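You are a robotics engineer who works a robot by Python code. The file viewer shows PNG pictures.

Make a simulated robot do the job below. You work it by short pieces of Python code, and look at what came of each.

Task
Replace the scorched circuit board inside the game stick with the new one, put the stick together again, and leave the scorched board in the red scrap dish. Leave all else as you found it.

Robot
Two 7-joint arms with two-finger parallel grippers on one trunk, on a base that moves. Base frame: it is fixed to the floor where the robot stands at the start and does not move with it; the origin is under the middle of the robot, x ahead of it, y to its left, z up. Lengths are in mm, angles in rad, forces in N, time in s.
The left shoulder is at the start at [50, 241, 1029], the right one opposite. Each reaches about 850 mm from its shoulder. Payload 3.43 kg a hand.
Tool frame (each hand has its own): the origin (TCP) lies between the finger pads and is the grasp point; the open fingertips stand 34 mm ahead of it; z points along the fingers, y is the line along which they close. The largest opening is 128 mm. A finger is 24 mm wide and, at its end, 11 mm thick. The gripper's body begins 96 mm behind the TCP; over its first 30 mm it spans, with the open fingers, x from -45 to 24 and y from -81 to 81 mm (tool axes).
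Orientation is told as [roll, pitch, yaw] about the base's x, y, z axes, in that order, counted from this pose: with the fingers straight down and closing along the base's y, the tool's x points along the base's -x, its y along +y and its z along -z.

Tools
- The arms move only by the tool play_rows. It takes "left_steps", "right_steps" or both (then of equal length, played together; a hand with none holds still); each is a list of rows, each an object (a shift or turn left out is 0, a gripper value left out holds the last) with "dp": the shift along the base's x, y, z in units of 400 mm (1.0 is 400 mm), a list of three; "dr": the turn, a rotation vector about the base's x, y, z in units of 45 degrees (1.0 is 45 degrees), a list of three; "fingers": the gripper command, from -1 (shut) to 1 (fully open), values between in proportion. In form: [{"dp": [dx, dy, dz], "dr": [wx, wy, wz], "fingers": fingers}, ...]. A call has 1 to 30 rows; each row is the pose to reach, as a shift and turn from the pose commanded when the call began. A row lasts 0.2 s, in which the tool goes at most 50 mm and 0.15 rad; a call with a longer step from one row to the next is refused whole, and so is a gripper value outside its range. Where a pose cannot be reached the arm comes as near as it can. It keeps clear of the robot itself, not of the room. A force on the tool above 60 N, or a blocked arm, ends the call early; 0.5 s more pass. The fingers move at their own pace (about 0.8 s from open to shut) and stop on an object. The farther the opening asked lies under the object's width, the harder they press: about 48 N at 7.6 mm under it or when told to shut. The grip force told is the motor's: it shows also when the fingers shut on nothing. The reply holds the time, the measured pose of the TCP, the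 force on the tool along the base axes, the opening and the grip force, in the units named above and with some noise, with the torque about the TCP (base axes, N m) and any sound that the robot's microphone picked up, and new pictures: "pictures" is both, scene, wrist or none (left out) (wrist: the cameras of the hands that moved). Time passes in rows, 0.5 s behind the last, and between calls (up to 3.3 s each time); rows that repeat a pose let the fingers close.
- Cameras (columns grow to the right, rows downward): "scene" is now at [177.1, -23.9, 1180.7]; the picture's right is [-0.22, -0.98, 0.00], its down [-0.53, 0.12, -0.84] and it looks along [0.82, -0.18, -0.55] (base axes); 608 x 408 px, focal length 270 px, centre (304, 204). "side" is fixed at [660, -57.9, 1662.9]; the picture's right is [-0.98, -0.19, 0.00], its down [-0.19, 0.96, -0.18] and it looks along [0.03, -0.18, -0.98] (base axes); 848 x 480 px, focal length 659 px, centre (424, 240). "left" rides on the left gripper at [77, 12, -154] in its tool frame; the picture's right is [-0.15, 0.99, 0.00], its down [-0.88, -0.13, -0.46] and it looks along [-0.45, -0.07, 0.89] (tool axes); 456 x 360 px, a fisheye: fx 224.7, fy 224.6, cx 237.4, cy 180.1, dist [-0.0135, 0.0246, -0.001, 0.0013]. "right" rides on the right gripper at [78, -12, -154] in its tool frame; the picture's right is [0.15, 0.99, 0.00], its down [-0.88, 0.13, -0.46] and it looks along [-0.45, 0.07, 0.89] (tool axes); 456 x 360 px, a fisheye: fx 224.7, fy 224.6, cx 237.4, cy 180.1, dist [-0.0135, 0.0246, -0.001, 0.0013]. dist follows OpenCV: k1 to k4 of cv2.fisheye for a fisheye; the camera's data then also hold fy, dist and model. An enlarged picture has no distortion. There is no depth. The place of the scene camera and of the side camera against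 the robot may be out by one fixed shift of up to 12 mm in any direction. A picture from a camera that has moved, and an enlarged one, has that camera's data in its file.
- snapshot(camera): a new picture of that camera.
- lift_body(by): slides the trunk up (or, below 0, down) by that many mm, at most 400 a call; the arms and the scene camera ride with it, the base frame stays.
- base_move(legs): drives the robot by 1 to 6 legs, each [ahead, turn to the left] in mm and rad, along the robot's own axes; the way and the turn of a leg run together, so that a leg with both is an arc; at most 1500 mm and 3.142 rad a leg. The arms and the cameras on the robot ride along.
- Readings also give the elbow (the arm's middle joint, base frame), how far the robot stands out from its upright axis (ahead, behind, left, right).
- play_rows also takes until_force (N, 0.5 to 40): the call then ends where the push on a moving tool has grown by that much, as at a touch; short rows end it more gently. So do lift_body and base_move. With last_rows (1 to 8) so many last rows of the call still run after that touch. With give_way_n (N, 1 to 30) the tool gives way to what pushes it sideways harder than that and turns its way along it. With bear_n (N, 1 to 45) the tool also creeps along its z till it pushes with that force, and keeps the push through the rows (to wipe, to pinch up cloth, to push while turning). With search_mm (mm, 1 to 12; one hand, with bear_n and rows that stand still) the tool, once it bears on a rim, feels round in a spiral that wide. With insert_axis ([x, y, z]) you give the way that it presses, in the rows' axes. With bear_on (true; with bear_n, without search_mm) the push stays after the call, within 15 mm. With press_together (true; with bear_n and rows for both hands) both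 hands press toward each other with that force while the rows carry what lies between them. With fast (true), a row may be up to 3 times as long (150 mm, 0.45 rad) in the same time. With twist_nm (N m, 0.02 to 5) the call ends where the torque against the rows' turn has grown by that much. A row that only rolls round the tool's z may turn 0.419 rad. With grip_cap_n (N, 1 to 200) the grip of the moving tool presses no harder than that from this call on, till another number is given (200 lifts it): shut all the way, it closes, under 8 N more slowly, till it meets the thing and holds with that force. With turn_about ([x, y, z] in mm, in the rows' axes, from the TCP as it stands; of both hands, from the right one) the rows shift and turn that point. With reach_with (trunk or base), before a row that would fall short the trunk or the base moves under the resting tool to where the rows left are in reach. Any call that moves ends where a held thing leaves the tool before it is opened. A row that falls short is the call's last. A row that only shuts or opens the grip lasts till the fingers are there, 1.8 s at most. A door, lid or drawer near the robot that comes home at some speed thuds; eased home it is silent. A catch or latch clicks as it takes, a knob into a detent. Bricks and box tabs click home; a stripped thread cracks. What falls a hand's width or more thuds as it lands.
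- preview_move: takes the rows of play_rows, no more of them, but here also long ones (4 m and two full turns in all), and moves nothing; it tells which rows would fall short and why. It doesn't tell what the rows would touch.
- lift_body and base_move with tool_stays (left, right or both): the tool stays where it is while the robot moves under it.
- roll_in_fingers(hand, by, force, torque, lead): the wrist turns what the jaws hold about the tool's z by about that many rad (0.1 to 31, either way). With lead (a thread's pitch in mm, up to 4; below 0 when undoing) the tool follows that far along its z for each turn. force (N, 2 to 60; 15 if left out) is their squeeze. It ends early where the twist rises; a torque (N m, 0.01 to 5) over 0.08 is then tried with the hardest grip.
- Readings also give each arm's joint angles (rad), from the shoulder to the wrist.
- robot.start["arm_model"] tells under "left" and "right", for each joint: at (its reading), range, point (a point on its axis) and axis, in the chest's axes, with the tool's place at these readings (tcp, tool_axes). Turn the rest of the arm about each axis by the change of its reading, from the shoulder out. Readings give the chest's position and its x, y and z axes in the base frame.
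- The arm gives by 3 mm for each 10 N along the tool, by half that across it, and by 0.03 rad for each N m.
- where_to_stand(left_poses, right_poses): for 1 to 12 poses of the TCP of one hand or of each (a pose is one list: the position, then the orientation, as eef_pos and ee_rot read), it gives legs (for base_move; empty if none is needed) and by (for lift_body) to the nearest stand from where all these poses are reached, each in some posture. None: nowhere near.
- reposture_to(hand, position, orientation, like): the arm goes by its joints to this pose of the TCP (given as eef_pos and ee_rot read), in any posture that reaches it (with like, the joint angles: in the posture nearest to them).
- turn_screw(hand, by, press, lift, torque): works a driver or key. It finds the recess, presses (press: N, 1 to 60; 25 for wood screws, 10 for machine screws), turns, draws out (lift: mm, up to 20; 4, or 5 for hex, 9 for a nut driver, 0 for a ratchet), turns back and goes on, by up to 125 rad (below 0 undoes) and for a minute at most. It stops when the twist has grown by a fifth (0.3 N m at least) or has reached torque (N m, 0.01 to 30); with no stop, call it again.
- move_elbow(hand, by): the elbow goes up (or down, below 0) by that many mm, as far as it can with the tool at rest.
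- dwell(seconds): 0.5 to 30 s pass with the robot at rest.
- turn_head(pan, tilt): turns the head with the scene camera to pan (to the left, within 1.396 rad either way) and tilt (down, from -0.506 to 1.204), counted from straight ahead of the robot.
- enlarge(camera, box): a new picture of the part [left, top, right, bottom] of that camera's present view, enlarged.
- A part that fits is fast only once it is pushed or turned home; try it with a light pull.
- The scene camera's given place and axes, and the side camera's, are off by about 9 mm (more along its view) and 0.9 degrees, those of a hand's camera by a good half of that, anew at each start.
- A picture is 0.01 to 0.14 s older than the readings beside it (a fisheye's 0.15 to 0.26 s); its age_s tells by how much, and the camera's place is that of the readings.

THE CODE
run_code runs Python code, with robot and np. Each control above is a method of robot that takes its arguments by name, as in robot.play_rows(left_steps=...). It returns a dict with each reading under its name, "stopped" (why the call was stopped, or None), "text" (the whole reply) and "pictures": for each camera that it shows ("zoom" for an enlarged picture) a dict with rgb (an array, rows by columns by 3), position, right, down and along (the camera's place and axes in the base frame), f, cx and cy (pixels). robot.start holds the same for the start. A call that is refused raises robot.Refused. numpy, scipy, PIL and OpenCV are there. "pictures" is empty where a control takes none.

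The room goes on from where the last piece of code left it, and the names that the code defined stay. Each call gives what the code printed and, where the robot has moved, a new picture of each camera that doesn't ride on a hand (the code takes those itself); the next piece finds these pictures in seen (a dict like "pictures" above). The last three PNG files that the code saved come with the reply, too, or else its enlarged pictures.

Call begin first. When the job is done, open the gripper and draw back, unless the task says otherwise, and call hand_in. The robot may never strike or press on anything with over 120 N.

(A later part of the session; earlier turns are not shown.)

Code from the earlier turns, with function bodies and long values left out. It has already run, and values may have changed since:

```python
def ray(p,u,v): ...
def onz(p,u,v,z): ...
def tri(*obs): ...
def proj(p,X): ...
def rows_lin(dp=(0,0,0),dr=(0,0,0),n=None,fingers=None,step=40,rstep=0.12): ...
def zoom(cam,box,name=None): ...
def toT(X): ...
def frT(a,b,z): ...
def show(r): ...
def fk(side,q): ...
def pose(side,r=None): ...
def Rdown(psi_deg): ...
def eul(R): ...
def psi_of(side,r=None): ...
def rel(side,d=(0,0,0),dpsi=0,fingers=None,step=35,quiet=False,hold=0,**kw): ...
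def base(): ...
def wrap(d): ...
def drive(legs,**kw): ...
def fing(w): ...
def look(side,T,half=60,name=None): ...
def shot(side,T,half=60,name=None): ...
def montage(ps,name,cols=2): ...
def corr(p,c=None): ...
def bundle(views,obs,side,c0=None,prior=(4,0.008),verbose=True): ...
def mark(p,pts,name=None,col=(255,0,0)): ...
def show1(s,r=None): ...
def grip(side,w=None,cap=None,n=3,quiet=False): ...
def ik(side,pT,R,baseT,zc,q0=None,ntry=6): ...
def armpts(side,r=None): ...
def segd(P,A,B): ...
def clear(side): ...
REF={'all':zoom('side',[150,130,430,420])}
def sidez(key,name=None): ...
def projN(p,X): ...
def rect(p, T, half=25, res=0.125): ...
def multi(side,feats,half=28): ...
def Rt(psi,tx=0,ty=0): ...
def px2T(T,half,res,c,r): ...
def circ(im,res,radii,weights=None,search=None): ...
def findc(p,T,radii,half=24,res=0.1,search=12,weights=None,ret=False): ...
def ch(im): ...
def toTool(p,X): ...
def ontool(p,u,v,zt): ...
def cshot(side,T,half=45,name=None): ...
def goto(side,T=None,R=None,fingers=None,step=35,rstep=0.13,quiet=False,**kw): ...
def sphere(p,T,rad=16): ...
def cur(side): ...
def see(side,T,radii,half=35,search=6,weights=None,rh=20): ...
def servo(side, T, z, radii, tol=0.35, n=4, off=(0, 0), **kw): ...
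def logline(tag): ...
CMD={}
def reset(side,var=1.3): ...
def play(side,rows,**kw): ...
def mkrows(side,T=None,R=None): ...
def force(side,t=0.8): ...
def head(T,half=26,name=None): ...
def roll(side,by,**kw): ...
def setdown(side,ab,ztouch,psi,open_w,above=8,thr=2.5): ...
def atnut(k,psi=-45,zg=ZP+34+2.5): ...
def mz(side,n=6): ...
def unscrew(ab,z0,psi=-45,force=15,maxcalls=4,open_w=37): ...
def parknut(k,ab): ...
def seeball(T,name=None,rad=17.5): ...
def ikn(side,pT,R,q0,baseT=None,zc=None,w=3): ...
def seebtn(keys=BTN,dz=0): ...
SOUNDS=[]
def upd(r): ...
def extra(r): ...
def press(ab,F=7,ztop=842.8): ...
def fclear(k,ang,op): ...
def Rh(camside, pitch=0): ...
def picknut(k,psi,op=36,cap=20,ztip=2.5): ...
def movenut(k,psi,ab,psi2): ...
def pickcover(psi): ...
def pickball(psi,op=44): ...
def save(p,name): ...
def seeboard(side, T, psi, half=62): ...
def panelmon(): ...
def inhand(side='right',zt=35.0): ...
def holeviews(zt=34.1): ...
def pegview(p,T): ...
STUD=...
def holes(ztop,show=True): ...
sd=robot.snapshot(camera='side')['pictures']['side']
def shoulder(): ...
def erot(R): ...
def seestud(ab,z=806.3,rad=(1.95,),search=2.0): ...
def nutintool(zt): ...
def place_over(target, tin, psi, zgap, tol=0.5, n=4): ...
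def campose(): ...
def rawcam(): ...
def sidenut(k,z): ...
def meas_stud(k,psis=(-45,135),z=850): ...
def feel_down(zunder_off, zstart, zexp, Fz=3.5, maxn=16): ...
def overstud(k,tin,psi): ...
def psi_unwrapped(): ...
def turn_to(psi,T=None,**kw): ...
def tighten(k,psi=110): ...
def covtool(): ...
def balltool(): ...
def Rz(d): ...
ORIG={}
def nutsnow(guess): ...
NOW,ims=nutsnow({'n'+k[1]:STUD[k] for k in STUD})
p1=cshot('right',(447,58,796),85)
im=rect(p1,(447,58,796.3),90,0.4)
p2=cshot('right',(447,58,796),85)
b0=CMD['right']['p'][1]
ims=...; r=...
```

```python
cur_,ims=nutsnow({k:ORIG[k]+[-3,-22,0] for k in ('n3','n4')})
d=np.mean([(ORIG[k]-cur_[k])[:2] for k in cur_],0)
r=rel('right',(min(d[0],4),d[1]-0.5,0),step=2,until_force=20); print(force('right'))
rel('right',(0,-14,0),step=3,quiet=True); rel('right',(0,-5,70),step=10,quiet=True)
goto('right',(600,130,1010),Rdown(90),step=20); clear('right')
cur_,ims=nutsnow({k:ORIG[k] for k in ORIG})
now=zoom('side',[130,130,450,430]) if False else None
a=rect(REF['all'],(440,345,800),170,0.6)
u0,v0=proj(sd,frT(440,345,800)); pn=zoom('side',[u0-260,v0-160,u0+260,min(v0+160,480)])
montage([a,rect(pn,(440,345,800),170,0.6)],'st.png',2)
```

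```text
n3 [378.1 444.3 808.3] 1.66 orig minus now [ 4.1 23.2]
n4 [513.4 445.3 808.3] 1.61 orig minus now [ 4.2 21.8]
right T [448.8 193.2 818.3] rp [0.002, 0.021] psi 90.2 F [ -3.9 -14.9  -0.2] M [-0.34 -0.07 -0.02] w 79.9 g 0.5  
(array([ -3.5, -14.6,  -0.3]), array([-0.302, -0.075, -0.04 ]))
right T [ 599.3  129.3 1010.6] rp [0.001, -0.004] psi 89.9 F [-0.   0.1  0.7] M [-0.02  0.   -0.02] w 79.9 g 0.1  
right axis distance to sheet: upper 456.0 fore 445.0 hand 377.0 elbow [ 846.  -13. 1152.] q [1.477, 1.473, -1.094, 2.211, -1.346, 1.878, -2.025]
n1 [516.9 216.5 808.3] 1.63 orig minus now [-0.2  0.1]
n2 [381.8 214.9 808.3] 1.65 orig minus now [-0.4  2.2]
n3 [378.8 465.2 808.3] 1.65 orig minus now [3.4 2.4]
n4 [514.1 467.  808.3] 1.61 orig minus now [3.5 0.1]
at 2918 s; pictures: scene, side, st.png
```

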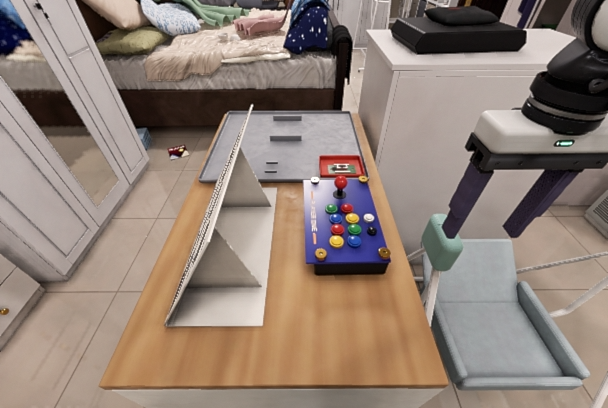

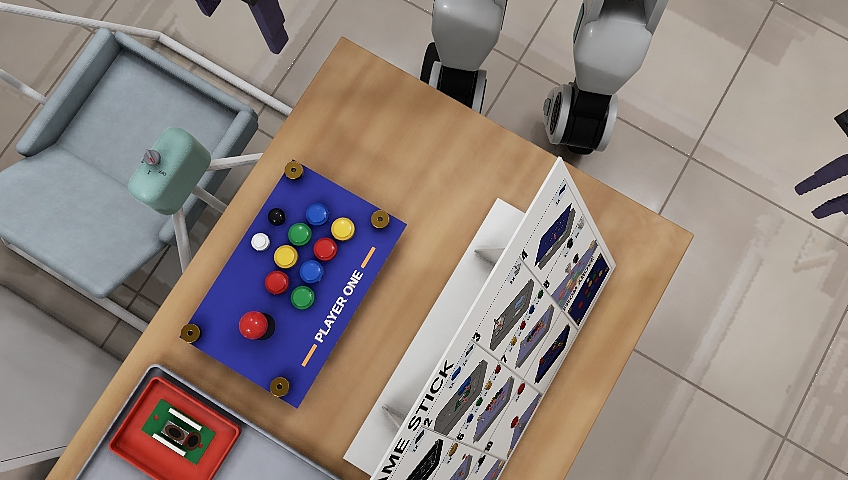

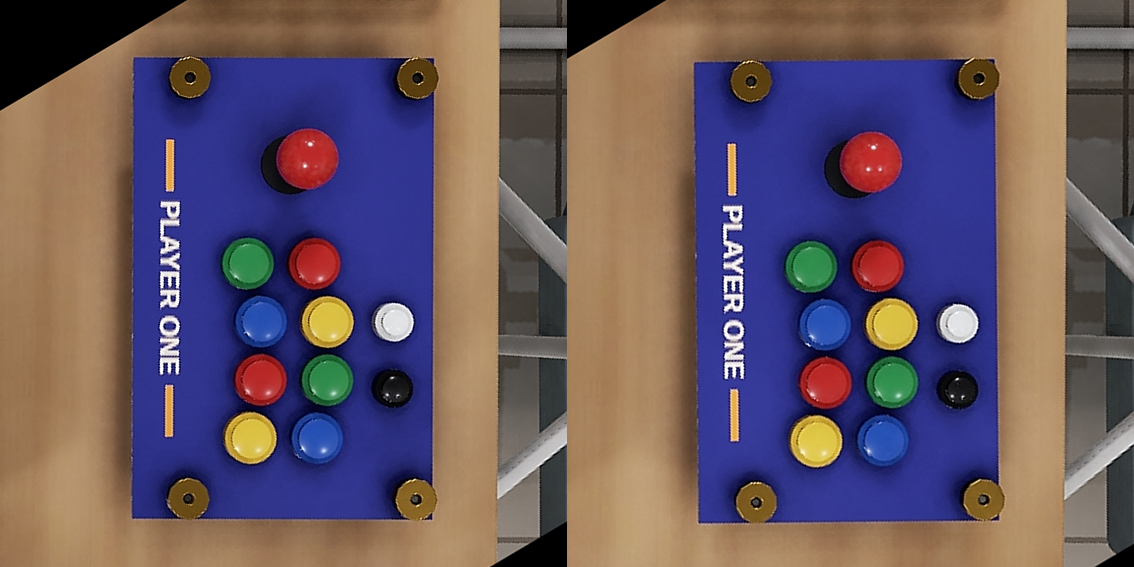

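```python
A=np.array([ORIG[k][:2] for k in ORIG]); B=np.array([cur_[k][:2] for k in ORIG]); ca,cb=A.mean(0),B.mean(0)
U,S_,Vt=np.linalg.svd((A-ca).T@(B-cb)); Rm=(U@Vt).T; tr=lambda x:(Rm@(np.array(x[:2])-ca)+cb)
print('nut residuals',[(tr(a)-b).round(2) for a,b in zip(A,B)])
items={'g1':(419.5,359,804.5,15),'r1':(459,359,804.5,15),'b2':(427,324,804.5,15),'y2':(466.6,324,804.5,15),'r3':(426.5,289.5,804.5,15),'g3':(466,289,804.5,15),'y4':(420,254.5,804.5,15),'b4':(459.5,254.5,804.5,15),'white':(506,324,804.5,11.8),'black':(505.5,284.5,804.5,11.8),'ball':(446,418,837,17.6)}
camT=toT(sd['position'])
for k,(a_,b_,z,rad) in items.items():
    X0,s0,_=findc(REF['all'],(a_,b_,z),(rad,),half=24,search=4); g=tr(X0)
    X1,s1,_=findc(pn,(*g,z),(rad,),half=24,search=4); e=X1[:2]-g; par=(g-camT[:2])/(camT[2]-z)
    print(k,e.round(2),'dz',round(float(e@par/(par@par)),1),round(s0,2),round(s1,2))
s0=robot.start['pictures']['side']; s1=robot.snapshot(camera='side')['pictures']['side']
montage([np.asarray(s0['rgb']),np.asarray(s1['rgb'])],'cmp.png',1)
p=zoom('scene',[295,150,405,280],'z.png')
```

```text
nut residuals [array([ 0.12, -0.04]), array([-0.07, -0.05]), array([-0.07,  0.14]), array([ 0.02, -0.05])]
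g1 [-0.35 -0.35] dz -1.8 0.7 0.73
r1 [-0.35 -0.25] dz -1.4 0.76 0.72
b2 [-0.45 -0.25] dz -1.9 0.63 0.64
y2 [-0.45 -0.45] dz -1.5 0.69 0.69
r3 [-0.55 -0.35] dz -1.9 0.68 0.64
g3 [-0.55 -0.45] dz -1.6 0.63 0.66
y4 [-0.75 -0.65] dz -1.6 0.7 0.72
b4 [-0.65 -0.45] dz -1.5 0.66 0.71
white [-0.25 -0.55] dz -0.7 0.85 0.84
black [-0.65 -0.45] dz -1.7 0.59 0.61
ball [ 0.75 -0.65] dz 1.9 0.82 0.81
at 2918 s; pictures: cmp.png, z.png
```

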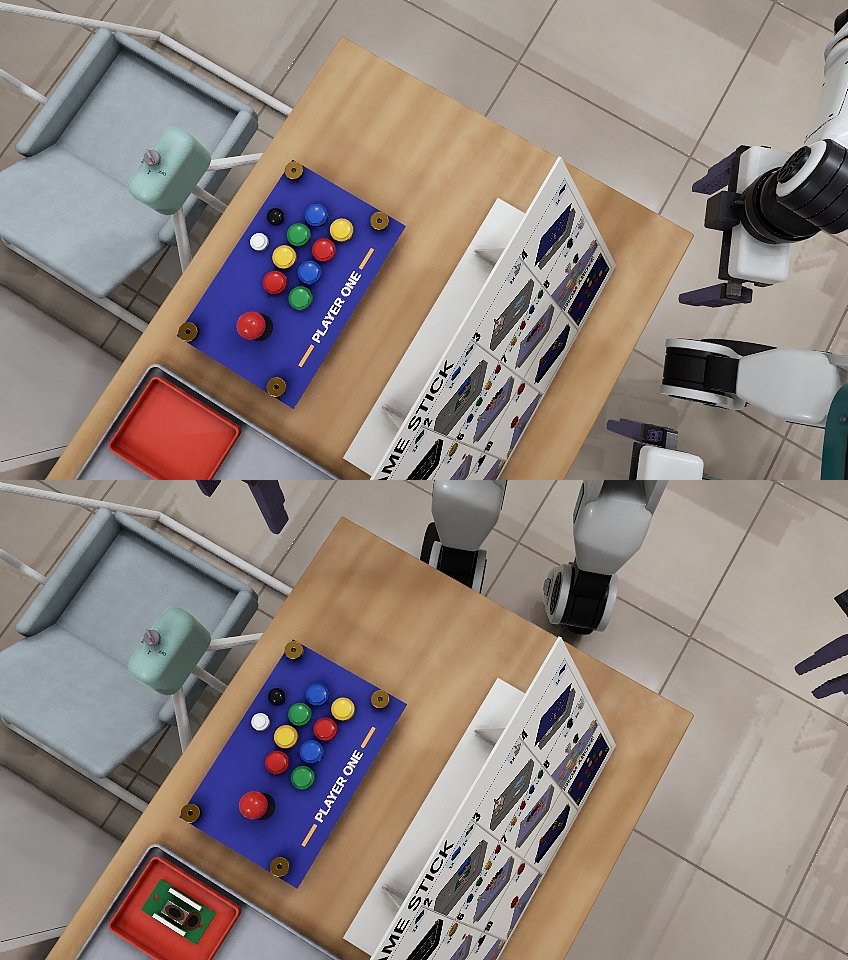

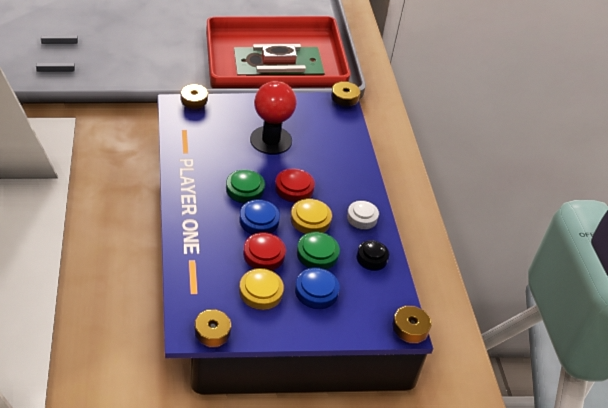

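```python
def desc(x):
    if isinstance(x,dict): return {k:(np.round(toT(v),1) if k in('tcp','position') else '.') for k,v in x.items() if k in('tcp','position','side')}
    if isinstance(x,(tuple,list)): return [desc(y) for y in x]
    return np.round(x,2)
for n in('HB0','HB1','HB','BALL'): print(n,desc(globals()[n]))
def ray_tri(rays):
    A=sum(np.eye(3)-np.outer(d,d) for o,d in rays); b=sum((np.eye(3)-np.outer(d,d))@o for o,d in rays); return toT(np.linalg.solve(A,b))
new=[]
goto('right',(444,330,940),Rdown(90),step=20,quiet=True)
for ps in (100,10,-80):
    turn_to(ps,(443,420,915)); p,(o,d,s)=seeball((443,420,837)); new.append((o,d))
print('now',ray_tri(new).round(2),ray_tri([new[0],new[2]]).round(2))
nut=[]
for ps in (-80,100):
    turn_to(ps,(400,440,925)); p=cshot('right',(378.5,468,808.3),35); X,s,im=findc(p,(378.5,468,808.3),(11.9,3.4),half=20,search=5); o=np.array(p['position']); d=frT(*X)-o; nut.append((o,d/np.linalg.norm(d)))
print('nut n3 top',ray_tri(nut).round(2)); clear('right')
```

```text
HB0 {'position': array([ 319.5, -130.6, 1273.2])}
HB1 {'position': array([ 319.5, -130.5, 1278.8])}
HB {'position': array([ 319.4, -133.4, 1270.1])}
BALL [445.2 421.8 837. ]
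ball by size [443.1 420.6 833.6] by height [443.4 419.5 837. ] tool [ 1.8 -2.1 79. ] radius 17.25
ball by size [443.3 420.5 835.1] by height [442.7 420.3 837. ] tool [-0.3 -0.7 77.9] radius 17.36
ball by size [443.3 419.5 834.1] by height [443.  420.4 837. ] tool [-0.1  0.2 78.9] radius 17.28
now [443.17 420.12 835.7 ] [443.2  419.96 835.63]
nut n3 top [379.81 471.05 809.32]
right axis distance to sheet: upper 299.0 fore 244.0 hand 196.0 elbow [ 485.  134. 1154.] q [1.583, 0.112, -1.248, 0.059, -1.895, 1.599, -0.955]
at 2934 s; pictures: scene, side, 2338_zoom.png, 2342_zoom.png, 2347_zoom.png
```

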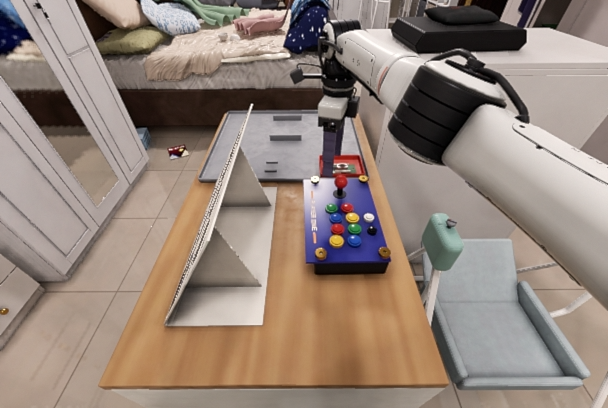

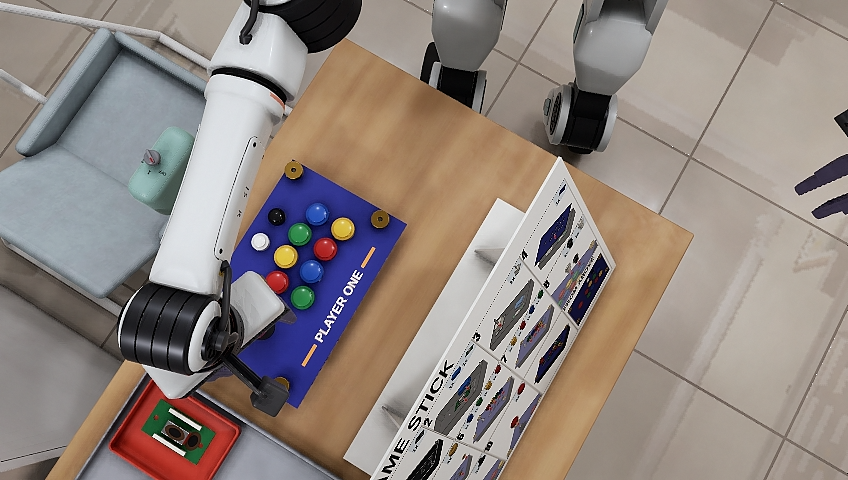

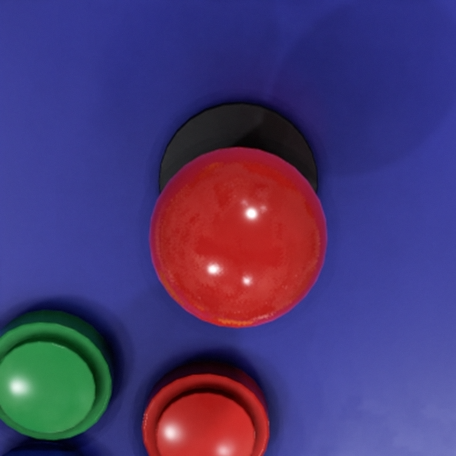

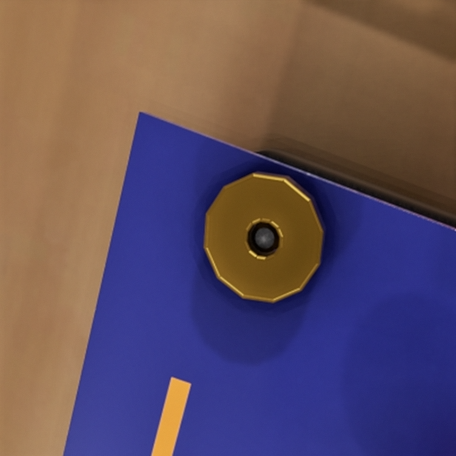

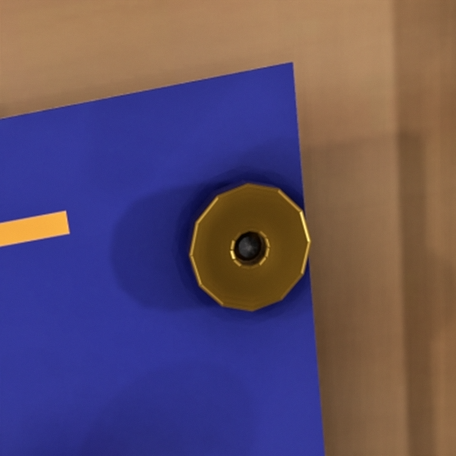

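```python
reset('right')
rel('right',(30,-70,35),step=12,quiet=True)
goto('right',(600,150,1020),Rdown(60),step=20); clear('right')
grip('right',128); grip('left',128)
r=drive([(-150,0)]); reset('left'); reset('right')
r=upd(robot.dwell(seconds=3))
print(SOUNDS[-2:])
p=zoom('scene',[230,90,430,270],'z.png')
pz=zoom('side',[90,140,430,480],'z2.png')
```

```text
right T [ 600.9  150.6 1020.7] rp [0.007, -0.002] psi 60.1 F [-0.7 -0.8  0.2] M [0.02 0.04 0.03] w 79.9 g 0.0  
right axis distance to sheet: upper 458.0 fore 452.0 hand 378.0 elbow [ 839.   -1. 1148.] q [1.419, 1.419, -1.007, 2.124, -1.368, 1.922, -1.541]
right T [ 600.9  150.6 1020.6] rp [0.0, -0.006] psi 59.9 F [0.4 1.  0.3] M [0. 0. 0.] w 127.8 g 0.1  
left T [ -44.9  -15.5 1000.4] rp [0.0, 0.0] psi 61.9 F [ 0.1 -0.1 -0.1] M [-0.01 -0.01  0.02] w 128.0 g 0.1  
t 2943.8 stop None | base T [ 411. -434.] head 110.0 chest z 1145.2
  left T [   4.4 -155.6 1000.9] rot [0.0, 0.001, 0.745] F [-0.5, 0.1, -0.1] M [0.02, 0.0, 0.02] w 128.0 g 0.0
  right T [ 647.3   12.8 1020.4] rot [0.002, -0.006, 0.712] F [0.1, -0.5, 1.1] M [-0.01, 0.0, 0.0] w 127.8 g 0.3

[(1260.7, 'heard: pop'), (2545.2, 'heard: snap')]
at 2947 s; pictures: scene, side, z.png, z2.png
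```

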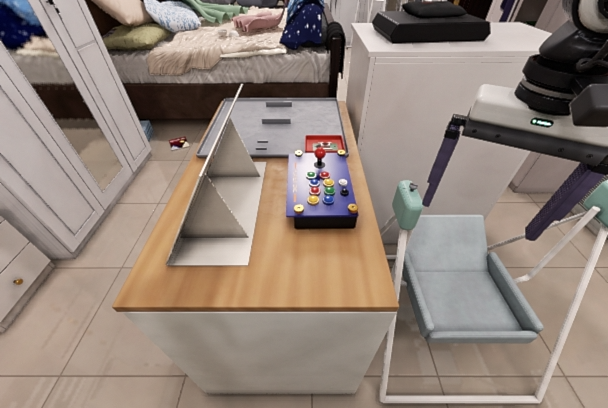

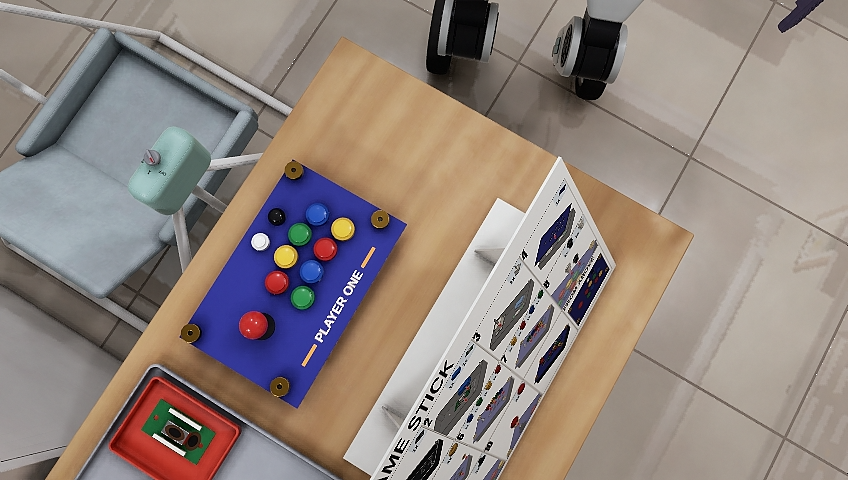

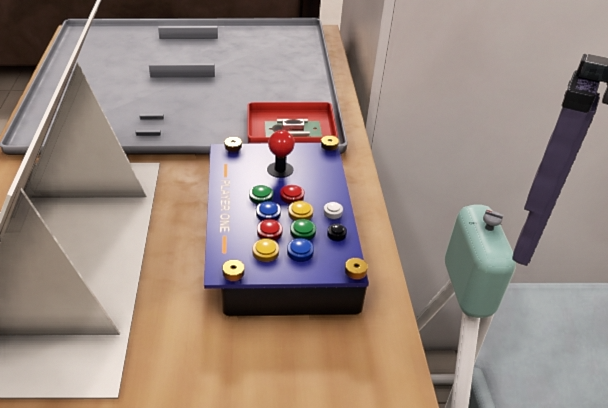

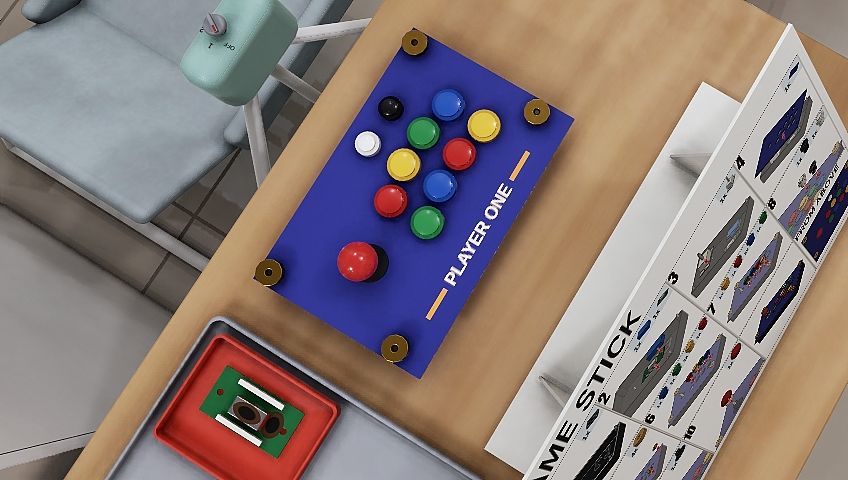

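Request:
hand_in()

```text
Handed in.
```

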